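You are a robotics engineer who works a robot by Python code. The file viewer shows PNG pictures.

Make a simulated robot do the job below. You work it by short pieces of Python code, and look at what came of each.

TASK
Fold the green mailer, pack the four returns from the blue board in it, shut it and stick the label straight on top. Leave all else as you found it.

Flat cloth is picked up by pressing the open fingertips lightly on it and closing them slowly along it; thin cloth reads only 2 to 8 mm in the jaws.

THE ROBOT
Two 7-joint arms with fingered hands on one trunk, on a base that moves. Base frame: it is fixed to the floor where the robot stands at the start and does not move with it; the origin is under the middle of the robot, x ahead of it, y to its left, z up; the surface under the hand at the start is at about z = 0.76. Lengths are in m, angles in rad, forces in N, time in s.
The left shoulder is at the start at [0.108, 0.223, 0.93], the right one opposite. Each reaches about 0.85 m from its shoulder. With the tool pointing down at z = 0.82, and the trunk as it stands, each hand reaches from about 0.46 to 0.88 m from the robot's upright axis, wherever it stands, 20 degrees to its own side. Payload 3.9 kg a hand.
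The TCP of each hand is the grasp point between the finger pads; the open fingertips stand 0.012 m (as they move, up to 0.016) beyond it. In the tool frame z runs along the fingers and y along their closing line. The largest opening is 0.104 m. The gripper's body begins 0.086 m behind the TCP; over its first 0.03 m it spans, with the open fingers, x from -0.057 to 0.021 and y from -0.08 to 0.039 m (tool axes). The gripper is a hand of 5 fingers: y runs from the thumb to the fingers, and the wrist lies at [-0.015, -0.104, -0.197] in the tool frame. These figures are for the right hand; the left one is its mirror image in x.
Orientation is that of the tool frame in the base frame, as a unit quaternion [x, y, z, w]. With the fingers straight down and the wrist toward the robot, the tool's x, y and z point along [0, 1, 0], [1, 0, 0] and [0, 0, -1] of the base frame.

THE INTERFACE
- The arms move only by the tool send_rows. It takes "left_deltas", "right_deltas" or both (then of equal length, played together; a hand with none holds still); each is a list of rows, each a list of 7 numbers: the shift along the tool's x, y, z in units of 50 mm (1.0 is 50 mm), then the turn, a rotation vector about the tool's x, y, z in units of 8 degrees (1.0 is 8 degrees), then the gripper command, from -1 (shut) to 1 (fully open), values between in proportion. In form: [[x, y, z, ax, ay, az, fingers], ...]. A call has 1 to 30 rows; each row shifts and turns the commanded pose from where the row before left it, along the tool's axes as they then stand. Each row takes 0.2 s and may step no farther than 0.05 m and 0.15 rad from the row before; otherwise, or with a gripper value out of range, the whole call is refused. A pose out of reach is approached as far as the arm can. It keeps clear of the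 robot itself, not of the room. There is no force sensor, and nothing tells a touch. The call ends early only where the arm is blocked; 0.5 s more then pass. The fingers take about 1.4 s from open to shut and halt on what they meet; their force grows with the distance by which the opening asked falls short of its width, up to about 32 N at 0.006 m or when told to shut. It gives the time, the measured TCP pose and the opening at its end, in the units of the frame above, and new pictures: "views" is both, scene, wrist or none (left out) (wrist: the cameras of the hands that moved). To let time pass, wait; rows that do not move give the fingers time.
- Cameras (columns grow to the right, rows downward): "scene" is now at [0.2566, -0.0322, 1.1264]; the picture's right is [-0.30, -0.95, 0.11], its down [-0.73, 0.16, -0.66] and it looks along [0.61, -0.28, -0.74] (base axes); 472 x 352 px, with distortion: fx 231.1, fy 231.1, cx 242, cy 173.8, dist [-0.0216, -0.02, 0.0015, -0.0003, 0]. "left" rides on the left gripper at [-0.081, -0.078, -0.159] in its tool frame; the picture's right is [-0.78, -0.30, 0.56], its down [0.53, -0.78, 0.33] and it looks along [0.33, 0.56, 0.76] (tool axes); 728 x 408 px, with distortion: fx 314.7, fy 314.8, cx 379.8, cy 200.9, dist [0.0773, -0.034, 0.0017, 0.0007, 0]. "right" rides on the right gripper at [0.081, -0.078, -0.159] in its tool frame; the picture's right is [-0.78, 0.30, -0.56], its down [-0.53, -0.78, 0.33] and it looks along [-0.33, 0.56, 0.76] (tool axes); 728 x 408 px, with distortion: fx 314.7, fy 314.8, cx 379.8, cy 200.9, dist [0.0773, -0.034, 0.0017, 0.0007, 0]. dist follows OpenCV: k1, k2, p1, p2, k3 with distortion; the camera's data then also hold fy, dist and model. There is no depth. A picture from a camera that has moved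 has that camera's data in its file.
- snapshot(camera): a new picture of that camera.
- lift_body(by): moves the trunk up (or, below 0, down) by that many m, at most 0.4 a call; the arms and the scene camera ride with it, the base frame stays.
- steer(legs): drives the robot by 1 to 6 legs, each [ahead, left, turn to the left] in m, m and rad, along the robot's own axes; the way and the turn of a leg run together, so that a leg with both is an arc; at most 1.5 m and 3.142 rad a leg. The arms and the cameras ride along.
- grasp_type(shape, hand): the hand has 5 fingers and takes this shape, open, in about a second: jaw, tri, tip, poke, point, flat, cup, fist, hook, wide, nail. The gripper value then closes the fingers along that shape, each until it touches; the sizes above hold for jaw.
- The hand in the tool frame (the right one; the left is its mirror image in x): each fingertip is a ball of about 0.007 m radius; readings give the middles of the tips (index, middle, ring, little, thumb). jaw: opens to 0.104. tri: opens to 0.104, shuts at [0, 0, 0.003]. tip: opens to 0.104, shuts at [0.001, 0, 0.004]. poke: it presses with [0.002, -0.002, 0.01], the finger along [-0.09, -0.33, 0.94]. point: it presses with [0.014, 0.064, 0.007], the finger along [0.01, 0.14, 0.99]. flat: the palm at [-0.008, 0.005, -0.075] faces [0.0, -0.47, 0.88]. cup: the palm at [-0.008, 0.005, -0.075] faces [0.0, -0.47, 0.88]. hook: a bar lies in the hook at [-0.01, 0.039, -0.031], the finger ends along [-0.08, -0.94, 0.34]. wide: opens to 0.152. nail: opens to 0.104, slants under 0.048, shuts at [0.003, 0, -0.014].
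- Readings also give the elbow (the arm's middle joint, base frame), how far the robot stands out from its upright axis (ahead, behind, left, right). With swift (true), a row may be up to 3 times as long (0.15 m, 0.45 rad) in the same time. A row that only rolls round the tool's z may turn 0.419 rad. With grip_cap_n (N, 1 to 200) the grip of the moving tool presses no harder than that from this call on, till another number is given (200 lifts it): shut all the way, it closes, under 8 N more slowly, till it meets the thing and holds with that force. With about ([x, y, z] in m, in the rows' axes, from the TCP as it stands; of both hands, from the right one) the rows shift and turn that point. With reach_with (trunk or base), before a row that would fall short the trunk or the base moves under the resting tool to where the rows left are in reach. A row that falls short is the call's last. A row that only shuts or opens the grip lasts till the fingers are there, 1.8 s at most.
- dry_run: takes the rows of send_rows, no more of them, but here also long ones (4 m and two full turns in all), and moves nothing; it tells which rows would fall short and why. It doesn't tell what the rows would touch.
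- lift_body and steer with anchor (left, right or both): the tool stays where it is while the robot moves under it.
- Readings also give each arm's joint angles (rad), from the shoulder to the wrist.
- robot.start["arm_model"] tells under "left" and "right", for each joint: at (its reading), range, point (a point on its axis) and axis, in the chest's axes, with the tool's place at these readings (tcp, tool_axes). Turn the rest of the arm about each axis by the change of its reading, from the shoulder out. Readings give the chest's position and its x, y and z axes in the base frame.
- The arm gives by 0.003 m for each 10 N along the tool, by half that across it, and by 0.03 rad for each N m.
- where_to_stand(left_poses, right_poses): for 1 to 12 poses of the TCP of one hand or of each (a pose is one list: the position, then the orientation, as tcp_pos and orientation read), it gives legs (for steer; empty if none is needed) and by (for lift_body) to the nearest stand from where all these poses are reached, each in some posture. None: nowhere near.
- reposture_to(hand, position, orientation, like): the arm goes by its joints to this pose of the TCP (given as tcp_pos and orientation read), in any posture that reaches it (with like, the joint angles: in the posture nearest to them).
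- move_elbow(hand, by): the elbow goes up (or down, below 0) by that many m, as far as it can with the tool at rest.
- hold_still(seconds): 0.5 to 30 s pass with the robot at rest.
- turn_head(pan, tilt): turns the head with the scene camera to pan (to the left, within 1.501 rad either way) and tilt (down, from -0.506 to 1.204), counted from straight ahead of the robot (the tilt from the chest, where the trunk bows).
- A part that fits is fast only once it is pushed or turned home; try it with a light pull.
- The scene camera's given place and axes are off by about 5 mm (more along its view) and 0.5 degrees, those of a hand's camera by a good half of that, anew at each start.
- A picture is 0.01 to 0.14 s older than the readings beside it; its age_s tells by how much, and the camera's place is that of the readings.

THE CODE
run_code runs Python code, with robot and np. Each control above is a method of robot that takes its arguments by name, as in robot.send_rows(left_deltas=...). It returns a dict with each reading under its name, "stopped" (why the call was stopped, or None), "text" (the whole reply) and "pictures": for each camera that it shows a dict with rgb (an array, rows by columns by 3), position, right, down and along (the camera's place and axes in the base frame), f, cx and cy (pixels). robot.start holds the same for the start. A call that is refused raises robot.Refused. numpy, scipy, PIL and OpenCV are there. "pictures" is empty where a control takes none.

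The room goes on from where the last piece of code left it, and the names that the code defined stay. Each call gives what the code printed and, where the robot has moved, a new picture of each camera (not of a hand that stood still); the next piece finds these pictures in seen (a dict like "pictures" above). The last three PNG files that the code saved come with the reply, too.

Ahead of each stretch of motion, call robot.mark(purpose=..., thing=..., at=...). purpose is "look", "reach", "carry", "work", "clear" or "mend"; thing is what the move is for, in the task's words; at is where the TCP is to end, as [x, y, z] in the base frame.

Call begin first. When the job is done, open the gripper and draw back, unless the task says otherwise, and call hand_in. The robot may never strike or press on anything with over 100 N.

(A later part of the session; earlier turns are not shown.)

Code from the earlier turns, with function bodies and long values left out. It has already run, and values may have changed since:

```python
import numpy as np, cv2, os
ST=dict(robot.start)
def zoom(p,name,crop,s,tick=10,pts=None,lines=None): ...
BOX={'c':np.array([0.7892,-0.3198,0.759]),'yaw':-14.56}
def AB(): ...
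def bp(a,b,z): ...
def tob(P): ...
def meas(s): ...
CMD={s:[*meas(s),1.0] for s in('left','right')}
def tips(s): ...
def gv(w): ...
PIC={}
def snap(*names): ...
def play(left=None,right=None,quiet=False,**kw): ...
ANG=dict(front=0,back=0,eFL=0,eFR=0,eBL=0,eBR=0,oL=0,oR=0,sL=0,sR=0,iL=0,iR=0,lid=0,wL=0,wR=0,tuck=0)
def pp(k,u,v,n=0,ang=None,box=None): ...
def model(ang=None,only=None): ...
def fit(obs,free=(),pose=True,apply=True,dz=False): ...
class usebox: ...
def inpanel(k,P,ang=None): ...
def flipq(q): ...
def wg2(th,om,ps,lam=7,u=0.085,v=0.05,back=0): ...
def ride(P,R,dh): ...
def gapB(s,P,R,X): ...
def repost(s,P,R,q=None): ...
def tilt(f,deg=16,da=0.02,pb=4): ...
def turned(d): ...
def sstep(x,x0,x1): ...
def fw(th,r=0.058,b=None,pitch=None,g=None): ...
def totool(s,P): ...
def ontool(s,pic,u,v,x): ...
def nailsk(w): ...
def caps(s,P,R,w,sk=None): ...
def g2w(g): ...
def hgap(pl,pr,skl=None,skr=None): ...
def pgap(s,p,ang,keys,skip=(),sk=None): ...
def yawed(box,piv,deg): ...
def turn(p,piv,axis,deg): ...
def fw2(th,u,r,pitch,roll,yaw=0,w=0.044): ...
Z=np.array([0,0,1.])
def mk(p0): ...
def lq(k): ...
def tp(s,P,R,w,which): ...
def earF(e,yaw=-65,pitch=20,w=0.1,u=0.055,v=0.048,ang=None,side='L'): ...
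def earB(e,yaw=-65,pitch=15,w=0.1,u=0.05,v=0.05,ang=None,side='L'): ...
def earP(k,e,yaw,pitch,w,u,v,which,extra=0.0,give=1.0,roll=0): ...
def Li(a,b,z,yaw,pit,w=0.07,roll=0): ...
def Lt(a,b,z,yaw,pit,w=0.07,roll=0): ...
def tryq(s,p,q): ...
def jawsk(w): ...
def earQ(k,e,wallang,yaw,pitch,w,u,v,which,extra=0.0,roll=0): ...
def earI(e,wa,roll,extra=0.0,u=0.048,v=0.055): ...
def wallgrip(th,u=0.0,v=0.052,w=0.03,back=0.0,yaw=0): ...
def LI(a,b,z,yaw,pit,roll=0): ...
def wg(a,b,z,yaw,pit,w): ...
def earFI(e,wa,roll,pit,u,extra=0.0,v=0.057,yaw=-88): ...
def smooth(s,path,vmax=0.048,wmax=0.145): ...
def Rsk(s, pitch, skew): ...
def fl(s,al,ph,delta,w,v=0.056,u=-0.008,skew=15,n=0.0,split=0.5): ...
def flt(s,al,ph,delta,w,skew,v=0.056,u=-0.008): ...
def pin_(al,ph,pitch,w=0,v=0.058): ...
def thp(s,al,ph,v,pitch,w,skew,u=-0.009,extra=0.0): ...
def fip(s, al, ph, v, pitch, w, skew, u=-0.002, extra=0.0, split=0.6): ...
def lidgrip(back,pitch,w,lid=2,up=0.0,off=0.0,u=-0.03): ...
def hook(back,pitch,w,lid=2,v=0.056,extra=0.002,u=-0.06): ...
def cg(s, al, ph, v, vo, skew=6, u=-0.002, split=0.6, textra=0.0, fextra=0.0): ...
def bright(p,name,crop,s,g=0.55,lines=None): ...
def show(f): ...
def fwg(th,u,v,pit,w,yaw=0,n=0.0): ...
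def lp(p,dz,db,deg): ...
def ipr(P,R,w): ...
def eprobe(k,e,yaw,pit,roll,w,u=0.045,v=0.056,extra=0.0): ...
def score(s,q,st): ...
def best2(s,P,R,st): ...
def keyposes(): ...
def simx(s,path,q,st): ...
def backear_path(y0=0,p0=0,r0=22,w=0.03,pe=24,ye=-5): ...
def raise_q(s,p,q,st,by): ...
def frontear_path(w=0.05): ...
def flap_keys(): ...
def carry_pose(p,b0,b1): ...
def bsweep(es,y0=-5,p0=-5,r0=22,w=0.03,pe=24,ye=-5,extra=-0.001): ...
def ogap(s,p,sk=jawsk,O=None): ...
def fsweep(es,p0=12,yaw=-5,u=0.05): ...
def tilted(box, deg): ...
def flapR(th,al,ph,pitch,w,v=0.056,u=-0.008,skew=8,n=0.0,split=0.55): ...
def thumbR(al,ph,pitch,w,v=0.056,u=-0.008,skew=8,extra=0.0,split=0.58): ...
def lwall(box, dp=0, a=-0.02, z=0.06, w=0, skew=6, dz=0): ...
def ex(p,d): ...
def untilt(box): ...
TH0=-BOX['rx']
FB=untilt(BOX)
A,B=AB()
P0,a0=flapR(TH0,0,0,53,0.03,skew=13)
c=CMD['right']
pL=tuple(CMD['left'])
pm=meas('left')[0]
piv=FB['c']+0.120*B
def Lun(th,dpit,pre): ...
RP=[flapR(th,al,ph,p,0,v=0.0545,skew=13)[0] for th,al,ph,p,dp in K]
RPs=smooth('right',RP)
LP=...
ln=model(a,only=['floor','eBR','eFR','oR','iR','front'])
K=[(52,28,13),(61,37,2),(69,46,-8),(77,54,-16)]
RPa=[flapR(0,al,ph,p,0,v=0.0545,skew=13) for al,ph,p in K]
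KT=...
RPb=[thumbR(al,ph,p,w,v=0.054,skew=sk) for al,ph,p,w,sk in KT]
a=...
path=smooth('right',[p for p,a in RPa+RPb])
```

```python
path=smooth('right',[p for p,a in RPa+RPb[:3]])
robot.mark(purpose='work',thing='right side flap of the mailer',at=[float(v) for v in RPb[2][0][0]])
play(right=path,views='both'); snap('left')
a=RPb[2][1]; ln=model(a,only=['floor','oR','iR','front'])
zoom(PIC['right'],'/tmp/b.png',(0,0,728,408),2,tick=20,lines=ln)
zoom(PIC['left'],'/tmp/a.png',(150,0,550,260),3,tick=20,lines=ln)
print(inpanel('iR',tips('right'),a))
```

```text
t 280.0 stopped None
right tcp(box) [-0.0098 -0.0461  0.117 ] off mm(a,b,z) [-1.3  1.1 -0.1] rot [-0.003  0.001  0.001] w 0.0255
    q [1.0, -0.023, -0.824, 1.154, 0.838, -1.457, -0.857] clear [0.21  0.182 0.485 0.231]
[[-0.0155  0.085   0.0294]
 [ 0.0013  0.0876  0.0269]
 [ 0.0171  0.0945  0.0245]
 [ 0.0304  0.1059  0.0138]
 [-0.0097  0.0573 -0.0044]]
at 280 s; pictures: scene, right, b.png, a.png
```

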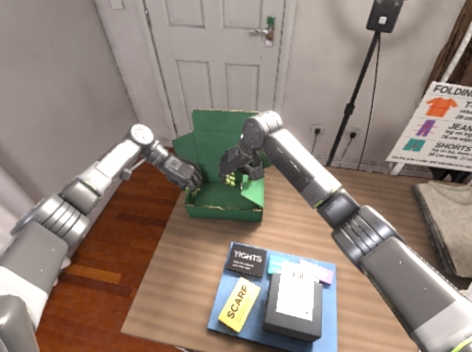

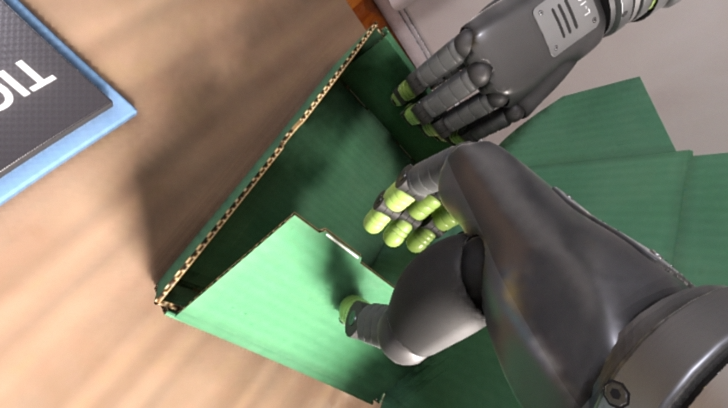

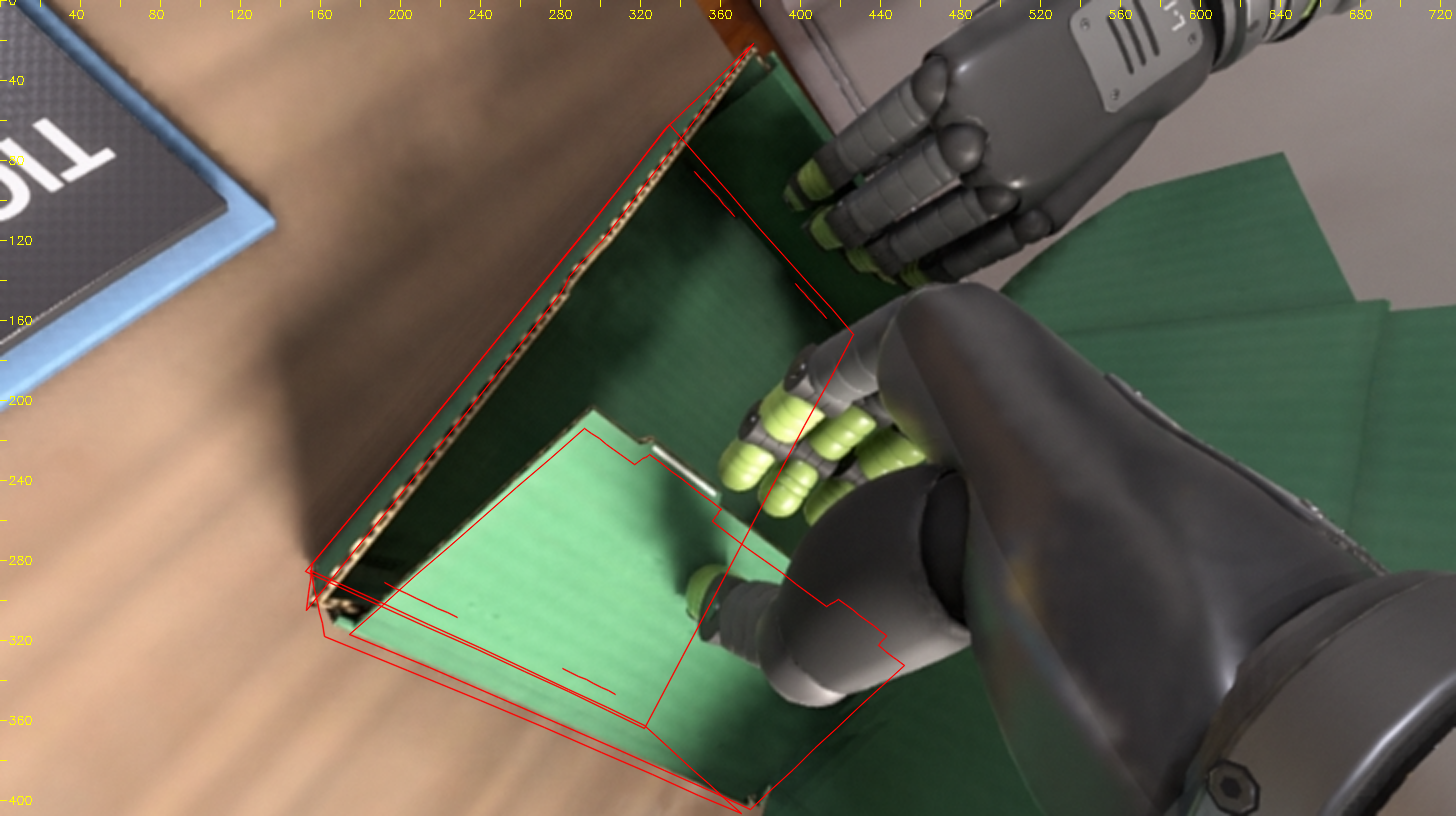

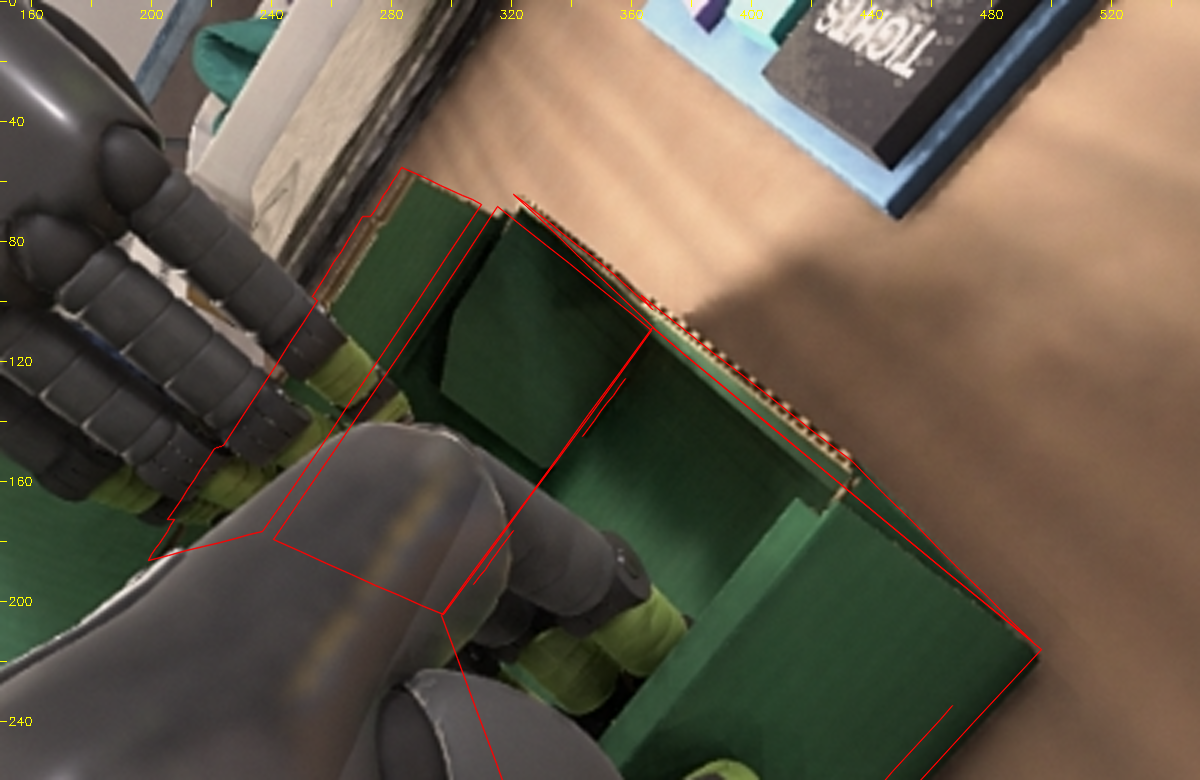

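```python
Rr=PIC['right']; Lp=PIC['left']
ANG.update(oR=90,sR=35,iR=25)
obs=[(Rr,'iR',-0.0703,0.0766,297,205),(Rr,'iR',-0.0535,0.081,326,219),(Rr,'iR',-0.027,0.081,360,247),(Rr,'iR',-0.0745,0,178,312),(Rr,'iR',0.0745,0,373,401),(Rr,'front',-0.116,0.0768,157,301),(Rr,'front',0.116,0.0768,376,24),(Rr,'floor',-0.119,-0.0784,156,286),(Rr,'floor',0.119,-0.0784,335,63),
     (Lp,'floor',0.119,-0.0784,496,218),(Lp,'front',-0.116,0.0768,323,67),(Lp,'front',0.116,0.0768,434,156),(Lp,'iR',-0.0703,0.0766,287,57),(Lp,'iR',0.0703,0.0766,203,185),(Lp,'oR',-0.0774,0.0776,316,70)]
fit(obs,['front','oR','sR','iR'])
FB=dict(BOX,rx=0,ry=0); A,B=AB()
print(inpanel('iR',tips('right'))); print(ST['right_fingertips'])
```

```text
box [0.851  0.0213 0.761 ] yaw -15.26 moved [ 0.4  1.  -0. ] {'front': np.float64(86.0), 'oR': np.float64(89.9), 'sR': np.float64(33.4), 'iR': np.float64(25.9)} res [-2.2  1.5  0.3  0.8  1.1  0.1 -0.2 -1.   2.8  0.3 -1.3  1.3  2.3 -2.1 -2.6 -2.6  0.5 -1.2  1.   0.2 -2.3 -2.3 -0.9  0.7 -0.1  1.4 -1.3  4.3  0.2 -1.3]
[[-0.0157  0.0841  0.0249]
 [ 0.0011  0.0866  0.0223]
 [ 0.0169  0.0935  0.0197]
 [ 0.0302  0.1046  0.0086]
 [-0.0097  0.0552 -0.0078]]
[[0.0066, 0.0194, 0.0036], [-0.0106, 0.0193, 0.0036], [-0.0274, 0.0222, 0.0004], [-0.0437, 0.0221, -0.0122], [0.0004, -0.0242, 0.0022]]
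at 280 s; pictures: none, as the robot has not moved
```

```python
KT=[(90,68,-10,0.04,11),(90,78,-4,0.04,9),(90,87,3,0.036,7),(90,92,9,0.026,6),(90,92,10,0.012,5),(90,92,10,0.0,5),(90,92,10,0.0,5)]
RP=[thumbR(al,ph,p,w,v=0.0545-0.0075*np.radians(p+14)*0.6,skew=sk,u=-0.009)[0] for al,ph,p,w,sk in KT]
RP=[(p[0],p[1],max(p[2],gv(0.001))) for p in RP]
path=smooth('right',RP); print(len(path),simx('right',path,ST['right_joint angles'],None)[1],min(hgap(CMD['left'],p,jawsk,jawsk) for p in path))
robot.mark(purpose='work',thing='right inner wall of the mailer',at=[float(v) for v in RP[-1][0]])
play(right=path,views='both'); snap('left')
a=dict(ANG,oR=90,sR=54,iR=38); ln=model(a,only=['floor','oR','iR','front'])
zoom(PIC['right'],'/tmp/b.png',(100,100,500,408),3,tick=20,lines=ln)
print(inpanel('iR',tips('right'),a))
```

```text
7 card 0.184 prn 0.153 tab 0.193 err 0.000 |q6| 1.29 jump 0.09 marg 0.38 q [ 0.85  0.05 -0.59  1.09  1.14 -1.31 -1.1 ] (0.065, 'l', 'm')
t 282.8 stopped None
right tcp(box) [-0.0091 -0.0514  0.0939] off mm(a,b,z) [0.  1.  0.2] rot [ 0.003 -0.001 -0.002] w 0.0001
    q [0.848, 0.045, -0.59, 1.103, 1.134, -1.306, -1.091] clear [0.184 0.152 0.419 0.194]
[[-0.0144  0.0686 -0.0077]
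 [ 0.0023  0.0681 -0.0099]
 [ 0.0179  0.0636 -0.0153]
 [ 0.0314  0.063  -0.0283]
 [-0.0085  0.0543 -0.0079]]
at 283 s; pictures: scene, right, b.png
```

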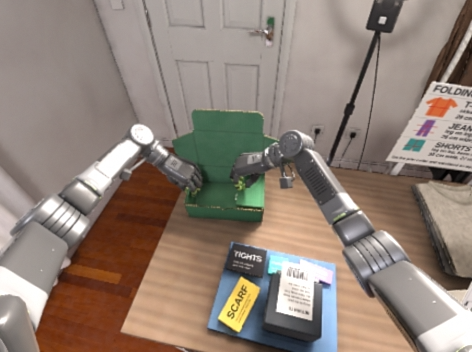

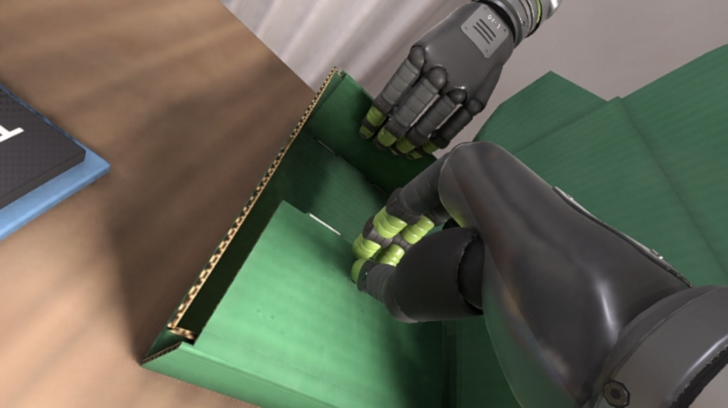

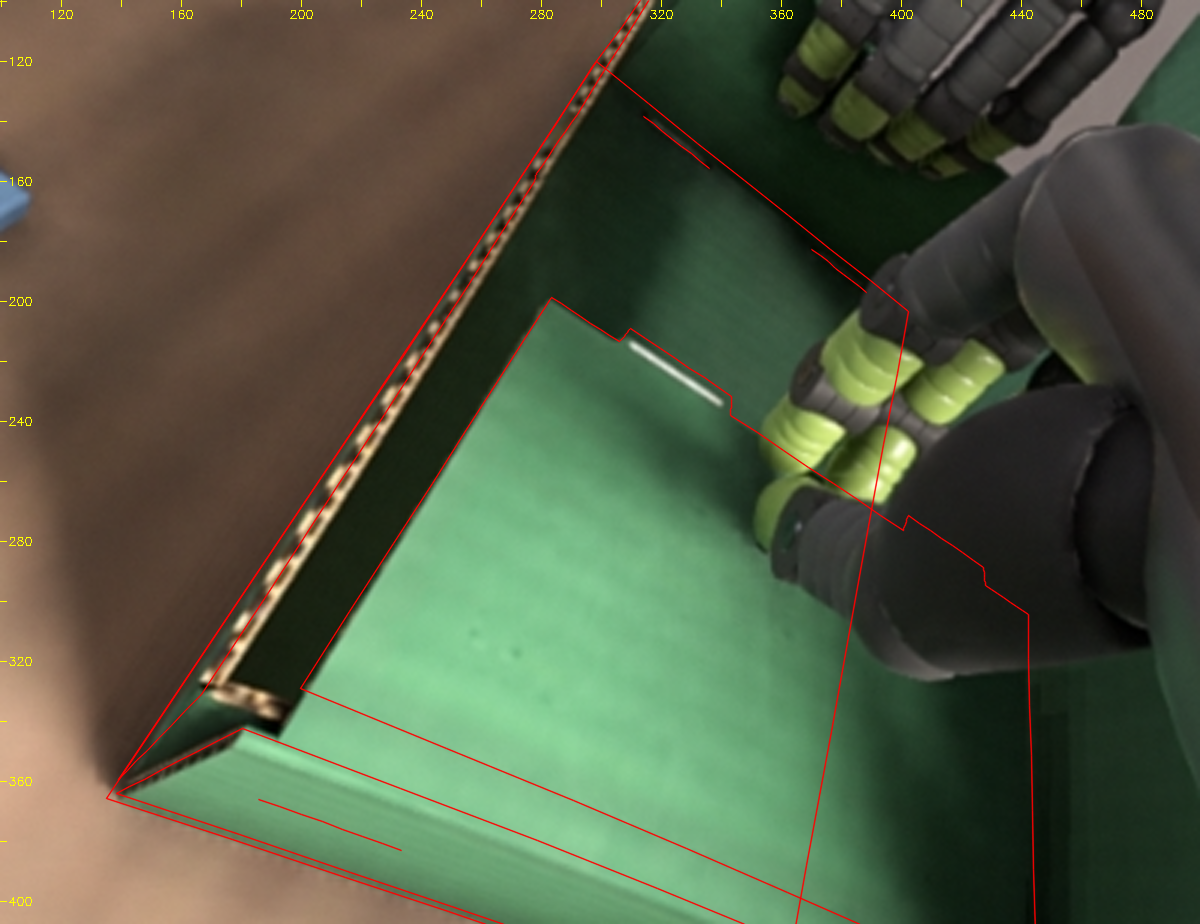

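```python
def idxR(al,ph,v,pitch,w,skew=4,u=-0.0144,n=-0.0077,split=0.585):
    a=dict(ANG,oR=al,sR=ph*split,iR=ph*(1-split)); R=Rsk('right',pitch,skew)
    return (pp('iR',u,v,n,a)-R@np.array([0.006,w/2+0.007,0.0035]),R,gv(w)),a
KG=[(90,93,0.068,2,0.001),(90,93,0.0685,-6,0.001),(90,93,0.0685,-9,0.013),(90,93,0.0685,-9,0.026),(90,93,0.0685,-9,0.039),(90,93,0.0685,-8,0.052),(90,93,0.0685,-7,0.065),(90,93,0.068,-4,0.078),(90,94,0.0675,3,0.082),(90,96,0.0665,11,0.082),(90,100,0.0655,17,0.082)]
RP=[idxR(*k) for k in KG]
for p,a in RP:
    T=p[0]+p[1]@np.array([0,-g2w(p[2])/2-0.008,0.002]); print(np.round(tob(T),3),pgap('right',p,a,['iR','oR','wR'],skip=('itip','mtip'),sk=jawsk),hgap(CMD['left'],p,jawsk,jawsk))
path=smooth('right',[p for p,a in RP]); print(len(path),simx('right',path,ST['right_joint angles'],None)[1])
play(right=path,views='both'); snap('left')
a=RP[-1][1]; ln=model(a,only=['floor','oR','iR','front'])
zoom(PIC['right'],'/tmp/b.png',(100,100,500,408),3,tick=20,lines=ln)
print(inpanel('iR',tips('right')[:4],a),inpanel('oR',tips('right')[4],a))
```

```text
[-0.009 -0.06   0.09 ] {'iR': (-0.001, 'ttip'), 'oR': (0.043, 't'), 'wR': (0.063, 'p')} (0.093, 'l', 'm')
[-0.009 -0.06   0.092] {'iR': (0.001, 'ttip'), 'oR': (0.048, 'ttip'), 'wR': (0.068, 'p')} (0.086, 'l', 'm')
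[-0.009 -0.071  0.095] {'iR': (0.004, 'ttip'), 'oR': (0.04, 'ttip'), 'wR': (0.068, 'p')} (0.086, 'l', 'r')
[-0.009 -0.084  0.097] {'iR': (0.005, 'ttip'), 'oR': (0.029, 'ttip'), 'wR': (0.067, 'p')} (0.089, 'l', 'r')
[-0.009 -0.097  0.099] {'iR': (0.005, 'rtip'), 'oR': (0.019, 'ttip'), 'wR': (0.065, 'p')} (0.092, 'l', 'r')
[-0.009 -0.11   0.099] {'iR': (0.005, 'rtip'), 'oR': (0.012, 'ttip'), 'wR': (0.063, 'p')} (0.096, 'l', 'r')
[-0.009 -0.123  0.1  ] {'iR': (0.005, 'rtip'), 'oR': (0.012, 'ttip'), 'wR': (0.061, 'p')} (0.099, 'l', 'm')
[-0.009 -0.137  0.097] {'iR': (0.005, 'rtip'), 'oR': (0.016, 'ttip'), 'wR': (0.058, 'p')} (0.105, 'l', 'm')
[-0.009 -0.142  0.084] {'iR': (0.005, 'rtip'), 'oR': (0.015, 'ttip'), 'wR': (0.054, 'p')} (0.11, 'l', 'm')
[-0.009 -0.141  0.068] {'iR': (0.005, 'rtip'), 'oR': (0.014, 'ttip'), 'wR': (0.051, 'p')} (0.113, 'l', 'm')
[-0.009 -0.14   0.053] {'iR': (0.004, 'rtip'), 'oR': (0.013, 'ttip'), 'wR': (0.05, 'p')} (0.116, 'l', 'mtip')
11 card 0.157 prn 0.146 tab 0.162 err 0.000 |q6| 1.30 jump 0.11 marg 0.38 q [ 0.78  0.12 -0.5   1.04  1.29 -1.3  -1.29]
t 285.6 stopped None
right tcp(box) [-0.0062 -0.1022  0.0772] off mm(a,b,z) [ 2.5 -8.6  7.5] rot [-0.038  0.002 -0.009] w 0.0874
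    q [0.796, 0.127, -0.506, 1.082, 1.25, -1.321, -1.236] clear [0.153 0.152 0.361 0.173]
[[-0.0112  0.0572 -0.0115]
 [ 0.0057  0.0566 -0.0119]
 [ 0.0219  0.0541 -0.0179]
 [ 0.035   0.0466 -0.032 ]] [[-0.0072  0.0588 -0.0516]]
at 286 s; pictures: scene, right, b.png
```

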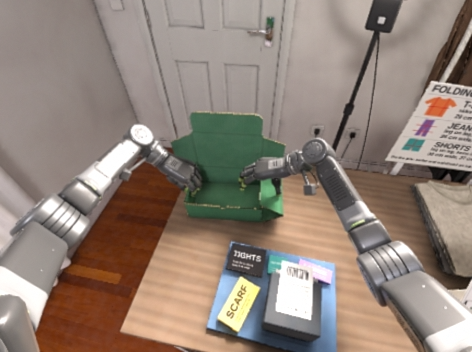

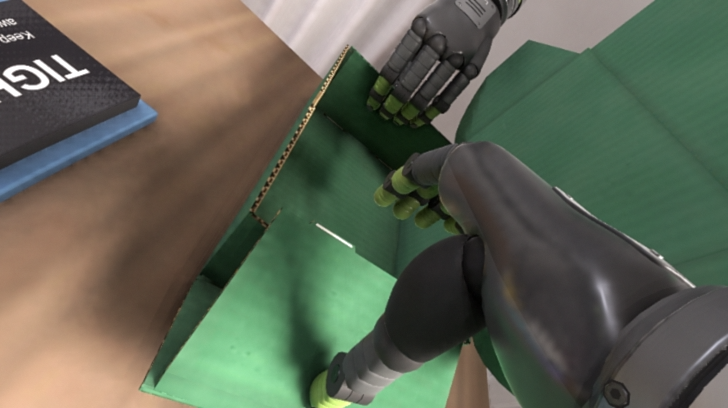

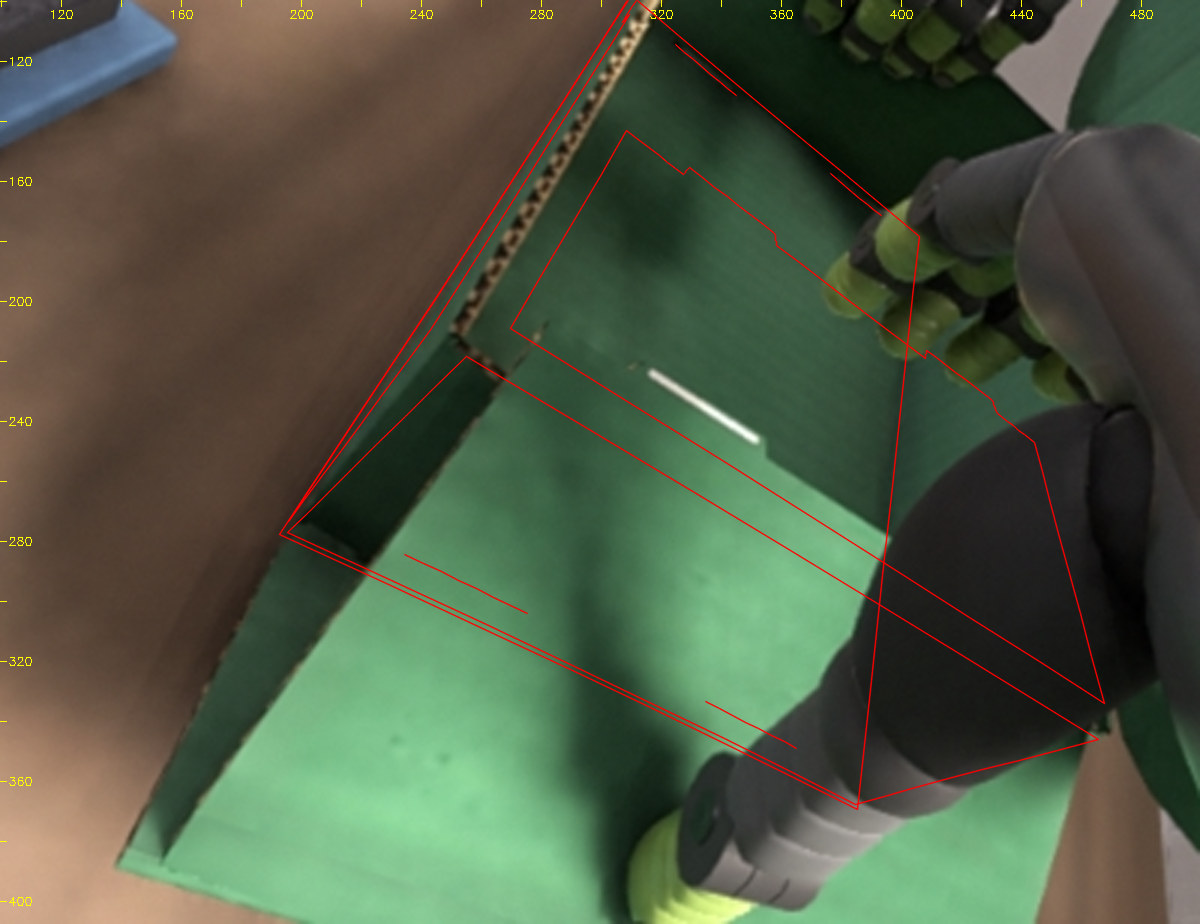

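```python
snap('scene'); Rr=PIC['right']; Lp=PIC['left']
ANG.update(oR=52,sR=70,iR=50)
obs=[(Rr,'iR',-0.0703,0.0766,282,207),(Rr,'iR',-0.0535,0.081,315,222),(Rr,'iR',-0.027,0.081,354,246),(Rr,'iR',-0.0745,0,154,386),(Rr,'oR',-0.0774,0.0776,139,388),(Rr,'front',-0.116,0.0768,252,210),(Rr,'front',0.116,0.0768,347,46),(Rr,'floor',-0.119,-0.0784,199,274),(Rr,'floor',0.119,-0.0784,312,108)]
fit(obs,['front','oR','sR','iR'],pose=False)
print(inpanel('iR',tips('right'))); print(np.round(tob(tips('right')),4)); print(ST['right_fingertips'])
print('spine',tob(pp('iR',0,0)),'edge',tob(pp('iR',0,0.0766)))
ln=model(only=['floor','oR','iR','front','eFR','eBR'])
zoom(Lp,'/tmp/a.png',(150,0,550,260),3,tick=20,lines=ln)
zoom(PIC['scene'],'/tmp/c.png',(170,120,340,240),7,tick=20,lines=None)
```

```text
box [0.851  0.0213 0.761 ] yaw -15.26 moved [0. 0. 0.] {'front': np.float64(88.4), 'oR': np.float64(34.5), 'sR': np.float64(67.8), 'iR': np.float64(50.6)} res [ -1.1   3.9  -0.1  -0.2   1.5   2.1  -0.5  -3.   -0.3  -2.   -2.1   2.5   2.1  -0.3  -6.3   3.6  -2.1 -10.1]
[[-0.0112  0.1279  0.0291]
 [ 0.0057  0.1276  0.0284]
 [ 0.0219  0.1293  0.0221]
 [ 0.035   0.1318  0.0062]
 [-0.0072  0.0139 -0.0019]]
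[[-0.0112 -0.054   0.0851]
 [ 0.0057 -0.0546  0.0856]
 [ 0.0219 -0.056   0.092 ]
 [ 0.035  -0.061   0.1072]
 [-0.0072 -0.1696  0.0608]]
[[0.0057, 0.0485, 0.0043], [-0.0112, 0.0482, 0.005], [-0.0278, 0.0486, -0.0002], [-0.0422, 0.0478, -0.0151], [0.0005, -0.0694, -0.0015]]
spine [-0.     -0.1811  0.0528] edge [-0.     -0.1129  0.0877]
at 286 s; pictures: a.png, c.png
```

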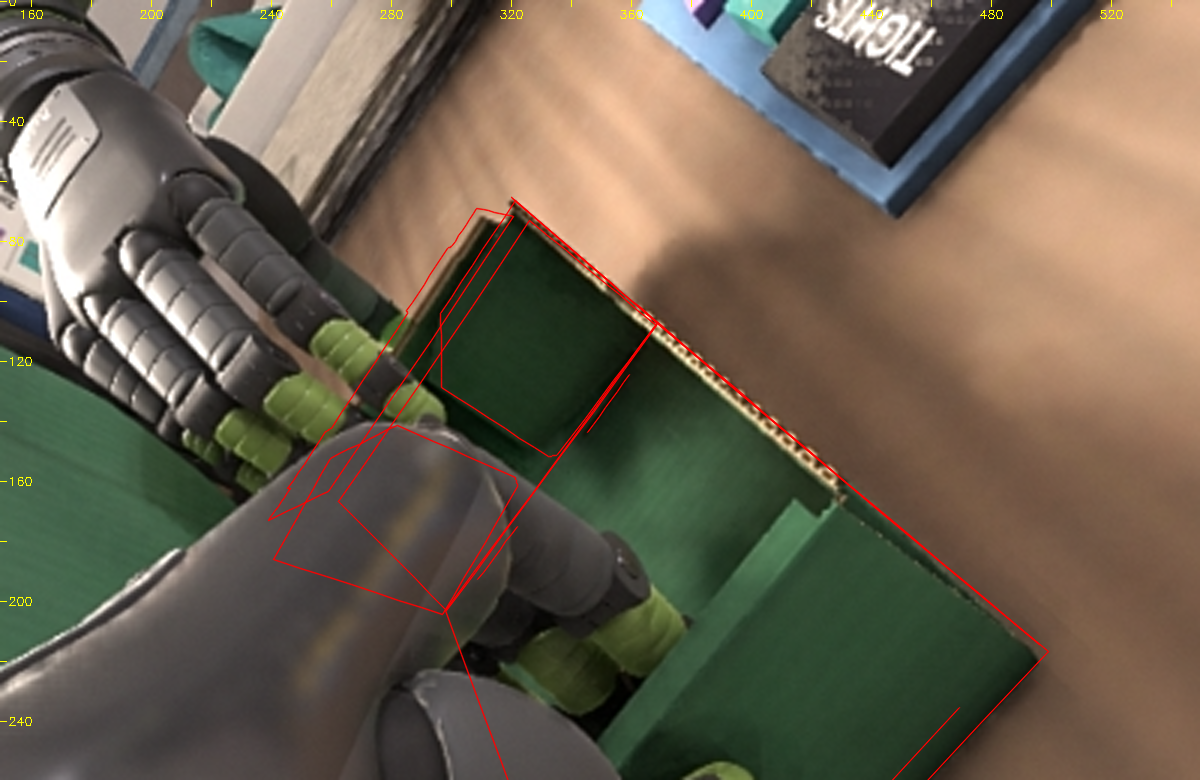

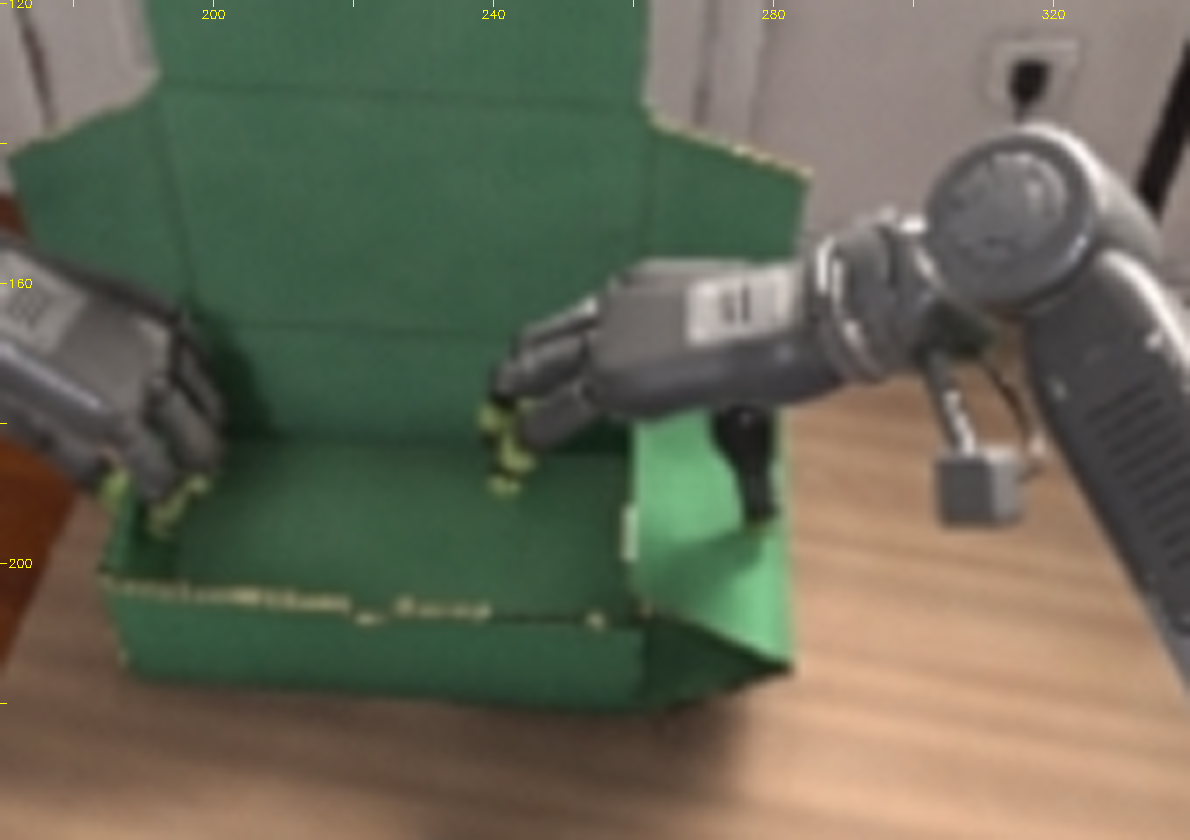

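```python
def rp(b,z,pitch,w,skew=6,a=-0.009): return (bp(a,b,z),Rsk('right',pitch,skew),gv(w))
W=[rp(-0.108,0.082,17,0.095,4),rp(-0.118,0.10,19,0.095),rp(-0.13,0.125,23,0.085),rp(-0.155,0.152,30,0.065,8),rp(-0.195,0.155,37,0.045,10),rp(-0.222,0.135,43,0.035,11)]
path=smooth('right',W); print(len(path),simx('right',path,ST['right_joint angles'],None)[1])
a=dict(ANG,oR=38,sR=35,iR=25)
for p in path[2:]: print(pgap('right',p,a,['iR','wR'],sk=jawsk))
robot.mark(purpose='mend',thing='right inner wall of the mailer',at=[float(v) for v in W[-1][0]])
play(right=path,views='both'); snap('left')
ln=model(a,only=['floor','oR','iR','front','eFR'])
zoom(PIC['right'],'/tmp/b.png',(100,60,500,408),3,tick=20,lines=ln)
zoom(PIC['left'],'/tmp/a.png',(150,0,550,260),3,tick=20,lines=ln)
```

```text
6 card 0.087 prn 0.154 tab 0.174 err 0.000 |q6| 1.34 jump 0.15 marg 0.54 q [ 0.64  0.3  -0.13  1.1   1.71 -1.46 -1.57]
{'iR': (-0.007, 'ttip'), 'wR': (0.055, 'l')}
{'iR': (0.009, 'ttip'), 'wR': (0.057, 'l')}
{'iR': (0.026, 'itip'), 'wR': (0.058, 'l')}
{'iR': (0.026, 'itip'), 'wR': (0.069, 'l')}
t 288.2 stopped None
right tcp(box) [-0.0084 -0.2201  0.1347] off mm(a,b,z) [ 0.6  1.9 -0.3] rot [-0.002  0.002  0.   ] w 0.0307
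    q [0.632, 0.297, -0.124, 1.117, 1.703, -1.464, -1.553] clear [0.089 0.188 0.249 0.187]
at 288 s; pictures: scene, right, b.png, a.png
```

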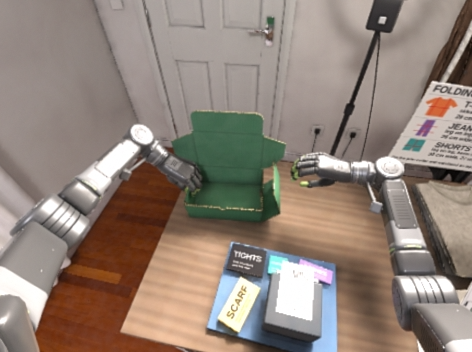

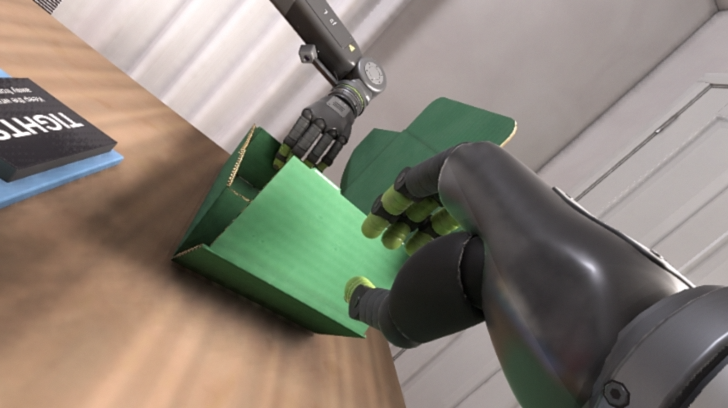

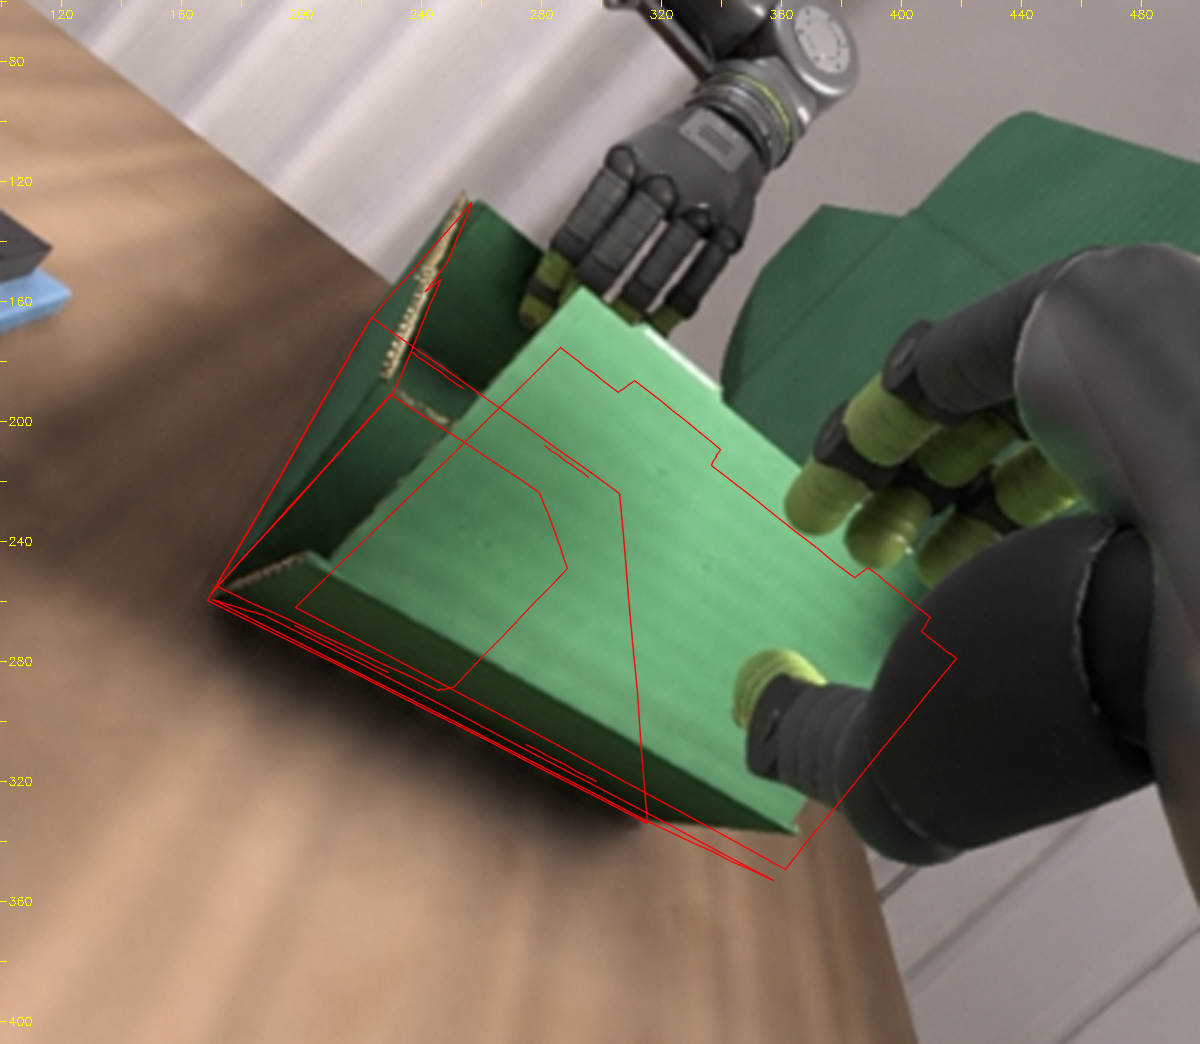

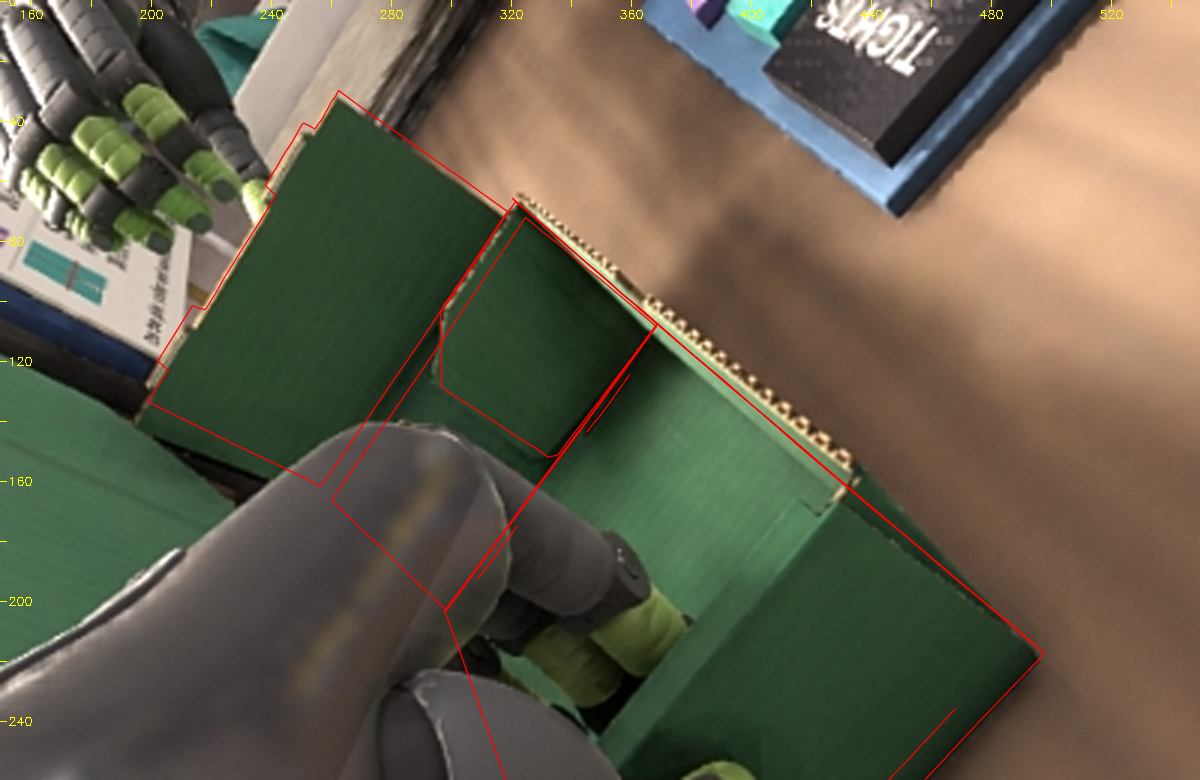

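```python
Rr=PIC['right']; Lp=PIC['left']
ANG.update(oR=47,sR=34,iR=24,front=85.5)
obs=[(Rr,'iR',-0.0703,0.0766,293,156),(Rr,'iR',-0.0535,0.081,315,168),(Rr,'iR',-0.027,0.081,340,188),(Rr,'oR',0.0774,0.0776,366,336),(Rr,'oR',-0.0774,0.0776,202,244),(Rr,'front',-0.116,0.0768,229,187),(Rr,'front',0.116,0.0768,254,124),(Rr,'floor',-0.119,-0.0784,171,258),(Rr,'floor',-0.119,0.0784,315,333),
  (Lp,'floor',0.119,-0.0784,496,218),(Lp,'front',-0.116,0.0768,323,66),(Lp,'front',0.116,0.0768,434,156),(Lp,'iR',-0.0703,0.0766,262,32),(Lp,'iR',0.0703,0.0766,195,139)]
fit(obs,['front','oR','sR','iR'])
FB=dict(BOX,rx=0,ry=0); A,B=AB()
al0=ANG['oR']; ph0=ANG['sR']+ANG['iR']
KC=[(al0,ph0,0.05,46,0.032,10,0.006),(al0+9,ph0+1,0.049,47,0.034,10,0),(al0+19,ph0+3,0.048,46,0.04,9,-0.001),(al0+29,ph0+5,0.048,45,0.048,8,-0.001),(84,66,0.048,42,0.056,7,-0.0015),(89,73,0.048,39,0.063,6,-0.0015)]
CP=[fip('right',al,ph,v,p,w,sk,u=0.002,extra=ex,split=0.585) for al,ph,v,p,w,sk,ex in KC]
for al,ph,v,vo,te in ((90,83,0.048,0.056,0.002),(90,94,0.049,0.054,0),(90,106,0.05,0.052,0),(90,118,0.051,0.049,0),(90,130,0.052,0.045,-0.001),(90,141,0.053,0.041,-0.001),(90,151,0.054,0.037,-0.001)):
    p,a,pit,w=cg('right',al,ph,v,vo,skew=4,u=0.002,split=0.59,textra=te,fextra=-0.0015); CP.append((p,a)); print(ph,pit,w)
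for p,a in CP:
    T=p[0]+p[1]@np.array([0,-g2w(p[2])/2-0.008,0.002]); print(np.round(tob(p[0]),3),'thumb',inpanel('oR',T,a)[0][1:],pgap('right',p,a,['iR','oR','wR'],skip=('itip','mtip','rtip'),sk=jawsk))
path=smooth('right',[p for p,a in CP]); print(len(path),simx('right',path,ST['right_joint angles'],None)[1])
```

```text
box [0.8517 0.0219 0.761 ] yaw -15.25 moved [0.6 0.7 0. ] {'front': np.float64(85.9), 'oR': np.float64(48.6), 'sR': np.float64(17.1), 'iR': np.float64(46.8)} res [-0.8  1.1 -1.2 -0.6 -0.6  0.9 -2.1 -0.3  1.5  0.8 -1.5  1.2  1.1  1.7 -1.3  1.4  0.8  0.8  1.8  0.4 -1.  -2.4  0.5  0.9 -1.4 -1.6 -2.2  1.9]
83 33.7 0.06
94 28.0 0.0572
106 20.7 0.0546
118 14.2 0.0511
130 8.7 0.0453
141 3.8 0.0396
151 -0.2 0.0332
[-0.01  -0.183  0.104] thumb [ 0.1154 -0.0046] {'iR': (0.016, 'i'), 'oR': (0.029, 'ttip'), 'wR': (0.054, 'l')}
[-0.01  -0.159  0.105] thumb [ 0.1002 -0.0028] {'iR': (0.009, 'ttip'), 'oR': (0.014, 'ttip'), 'wR': (0.053, 'l')}
[-0.009 -0.138  0.103] thumb [ 0.0879 -0.0054] {'iR': (0.001, 'ttip'), 'oR': (0.003, 'ttip'), 'wR': (0.053, 'l')}
[-0.009 -0.12   0.097] thumb [ 0.0746 -0.0072] {'iR': (0.005, 'ttip'), 'oR': (-0.002, 'ttip'), 'wR': (0.052, 'l')}
[-0.009 -0.113  0.094] thumb [ 0.0686 -0.0129] {'iR': (0.013, 'ttip'), 'oR': (0.004, 'ttip'), 'wR': (0.052, 'l')}
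[-0.009 -0.103  0.085] thumb [ 0.057  -0.0138] {'iR': (0.015, 'i'), 'oR': (0.005, 'ttip'), 'wR': (0.053, 'l')}
[-0.009 -0.099  0.08 ] thumb [ 0.0553 -0.0114] {'iR': (0.016, 'i'), 'oR': (0.002, 'ttip'), 'wR': (0.051, 'p')}
[-0.009 -0.096  0.074] thumb [ 0.0533 -0.0095] {'iR': (0.016, 'i'), 'oR': (0.0, 'ttip'), 'wR': (0.05, 'p')}
[-0.009 -0.095  0.068] thumb [ 0.0513 -0.0096] {'iR': (0.015, 'i'), 'oR': (0.0, 'ttip'), 'wR': (0.05, 'p')}
[-0.009 -0.096  0.06 ] thumb [ 0.0482 -0.0096] {'iR': (0.015, 'i'), 'oR': (0.0, 'ttip'), 'wR': (0.05, 'p')}
[-0.009 -0.097  0.053] thumb [ 0.0442 -0.0087] {'iR': (0.013, 'l'), 'oR': (-0.0, 'ttip'), 'wR': (0.049, 'p')}
[-0.009 -0.099  0.046] thumb [ 0.0402 -0.0088] {'iR': (0.012, 'l'), 'oR': (-0.0, 'ttip'), 'wR': (0.049, 'p')}
[-0.009 -0.102  0.04 ] thumb [ 0.0362 -0.0088] {'iR': (0.01, 'l'), 'oR': (-0.0, 'ttip'), 'wR': (0.049, 'p')}
14 card 0.101 prn 0.126 tab 0.146 err 0.000 |q6| 1.30 jump 0.10 marg 0.49 q [ 0.85  0.09 -0.65  1.01  1.07 -1.32 -1.14]
at 288 s; pictures: none, as the robot has not moved
```

```python
KC=[(al0,ph0,0.05,44,0.04,10,0.006),(al0+9,ph0+1,0.049,43,0.05,10,0),(al0+19,ph0+2,0.048,42,0.056,9,-0.001),(al0+29,ph0+3,0.048,41,0.06,8,-0.001),(84,69,0.048,40,0.06,7,-0.0015),(89,75,0.048,38,0.06,6,-0.0015)]
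CP[:6]=[fip('right',al,ph,v,p,w,sk,u=0.002,extra=ex,split=0.5) for al,ph,v,p,w,sk,ex in KC]
CP[7]=((CP[7][0][0],CP[7][0][1],gv(0.0568)),CP[7][1]); CP[8]=((CP[8][0][0],CP[8][0][1],gv(0.0536)),CP[8][1]); CP[9]=((CP[9][0][0],CP[9][0][1],gv(0.0503)),CP[9][1]); CP[6]=((CP[6][0][0],CP[6][0][1],gv(0.06)),CP[6][1])
for p,a in CP[:7]:
    T=p[0]+p[1]@np.array([0,-g2w(p[2])/2-0.008,0.002]); print(np.round(tob(p[0]),3),'thumb',inpanel('oR',T,a)[0][1:],pgap('right',p,a,['iR','oR'],skip=('itip','mtip','rtip'),sk=jawsk))
path=smooth('right',[p for p,a in CP[:10]]); print(len(path),simx('right',path,ST['right_joint angles'],None)[1])
robot.mark(purpose='work',thing='right inner wall of the mailer',at=[float(v) for v in CP[-1][0][0]])
play(right=path,views='both'); snap('left')
a=CP[9][1]; ln=model(a,only=['floor','oR','iR','front'])
zoom(PIC['right'],'/tmp/b.png',(100,60,500,408),3,tick=20,lines=ln)
zoom(PIC['left'],'/tmp/a.png',(150,0,550,260),3,tick=20,lines=ln)
print(inpanel('iR',tips('right')[:4],a),inpanel('oR',tips('right')[4],a))
```

```text
[-0.01  -0.187  0.102] thumb [ 0.117  -0.0132] {'iR': (0.016, 'i'), 'oR': (0.032, 'ttip')}
[-0.01  -0.166  0.101] thumb [ 0.101  -0.0198] {'iR': (0.013, 'i'), 'oR': (0.022, 'ttip')}
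[-0.009 -0.147  0.099] thumb [ 0.0872 -0.0229] {'iR': (0.014, 'i'), 'oR': (0.016, 'ttip')}
[-0.009 -0.128  0.097] thumb [ 0.0746 -0.0215] {'iR': (0.015, 'i'), 'oR': (0.012, 'ttip')}
[-0.009 -0.114  0.092] thumb [ 0.0665 -0.0167] {'iR': (0.015, 'i'), 'oR': (0.008, 'ttip')}
[-0.009 -0.102  0.085] thumb [ 0.0587 -0.012 ] {'iR': (0.015, 'i'), 'oR': (0.003, 'ttip')}
[-0.009 -0.099  0.08 ] thumb [ 0.0553 -0.0114] {'iR': (0.016, 'i'), 'oR': (0.002, 'ttip')}
11 card 0.100 prn 0.126 tab 0.148 err 0.000 |q6| 1.30 jump 0.10 marg 0.50 q [ 0.79  0.11 -0.52  1.03  1.25 -1.3  -1.27]
t 290.9 stopped None
right tcp(box) [-0.0076 -0.0968  0.0625] off mm(a,b,z) [ 1.7 -1.2  2.1] rot [-0.008 -0.001 -0.003] w 0.0513
    q [0.787, 0.106, -0.504, 1.051, 1.223, -1.312, -1.262] clear [0.161 0.144 0.368 0.159]
[[-0.0137  0.0503 -0.008 ]
 [ 0.0035  0.0503 -0.0096]
 [ 0.0203  0.0439 -0.0114]
 [ 0.0341  0.0359 -0.0226]] [[-0.0078  0.0496 -0.0088]]
at 291 s; pictures: scene, right, b.png, a.png
```

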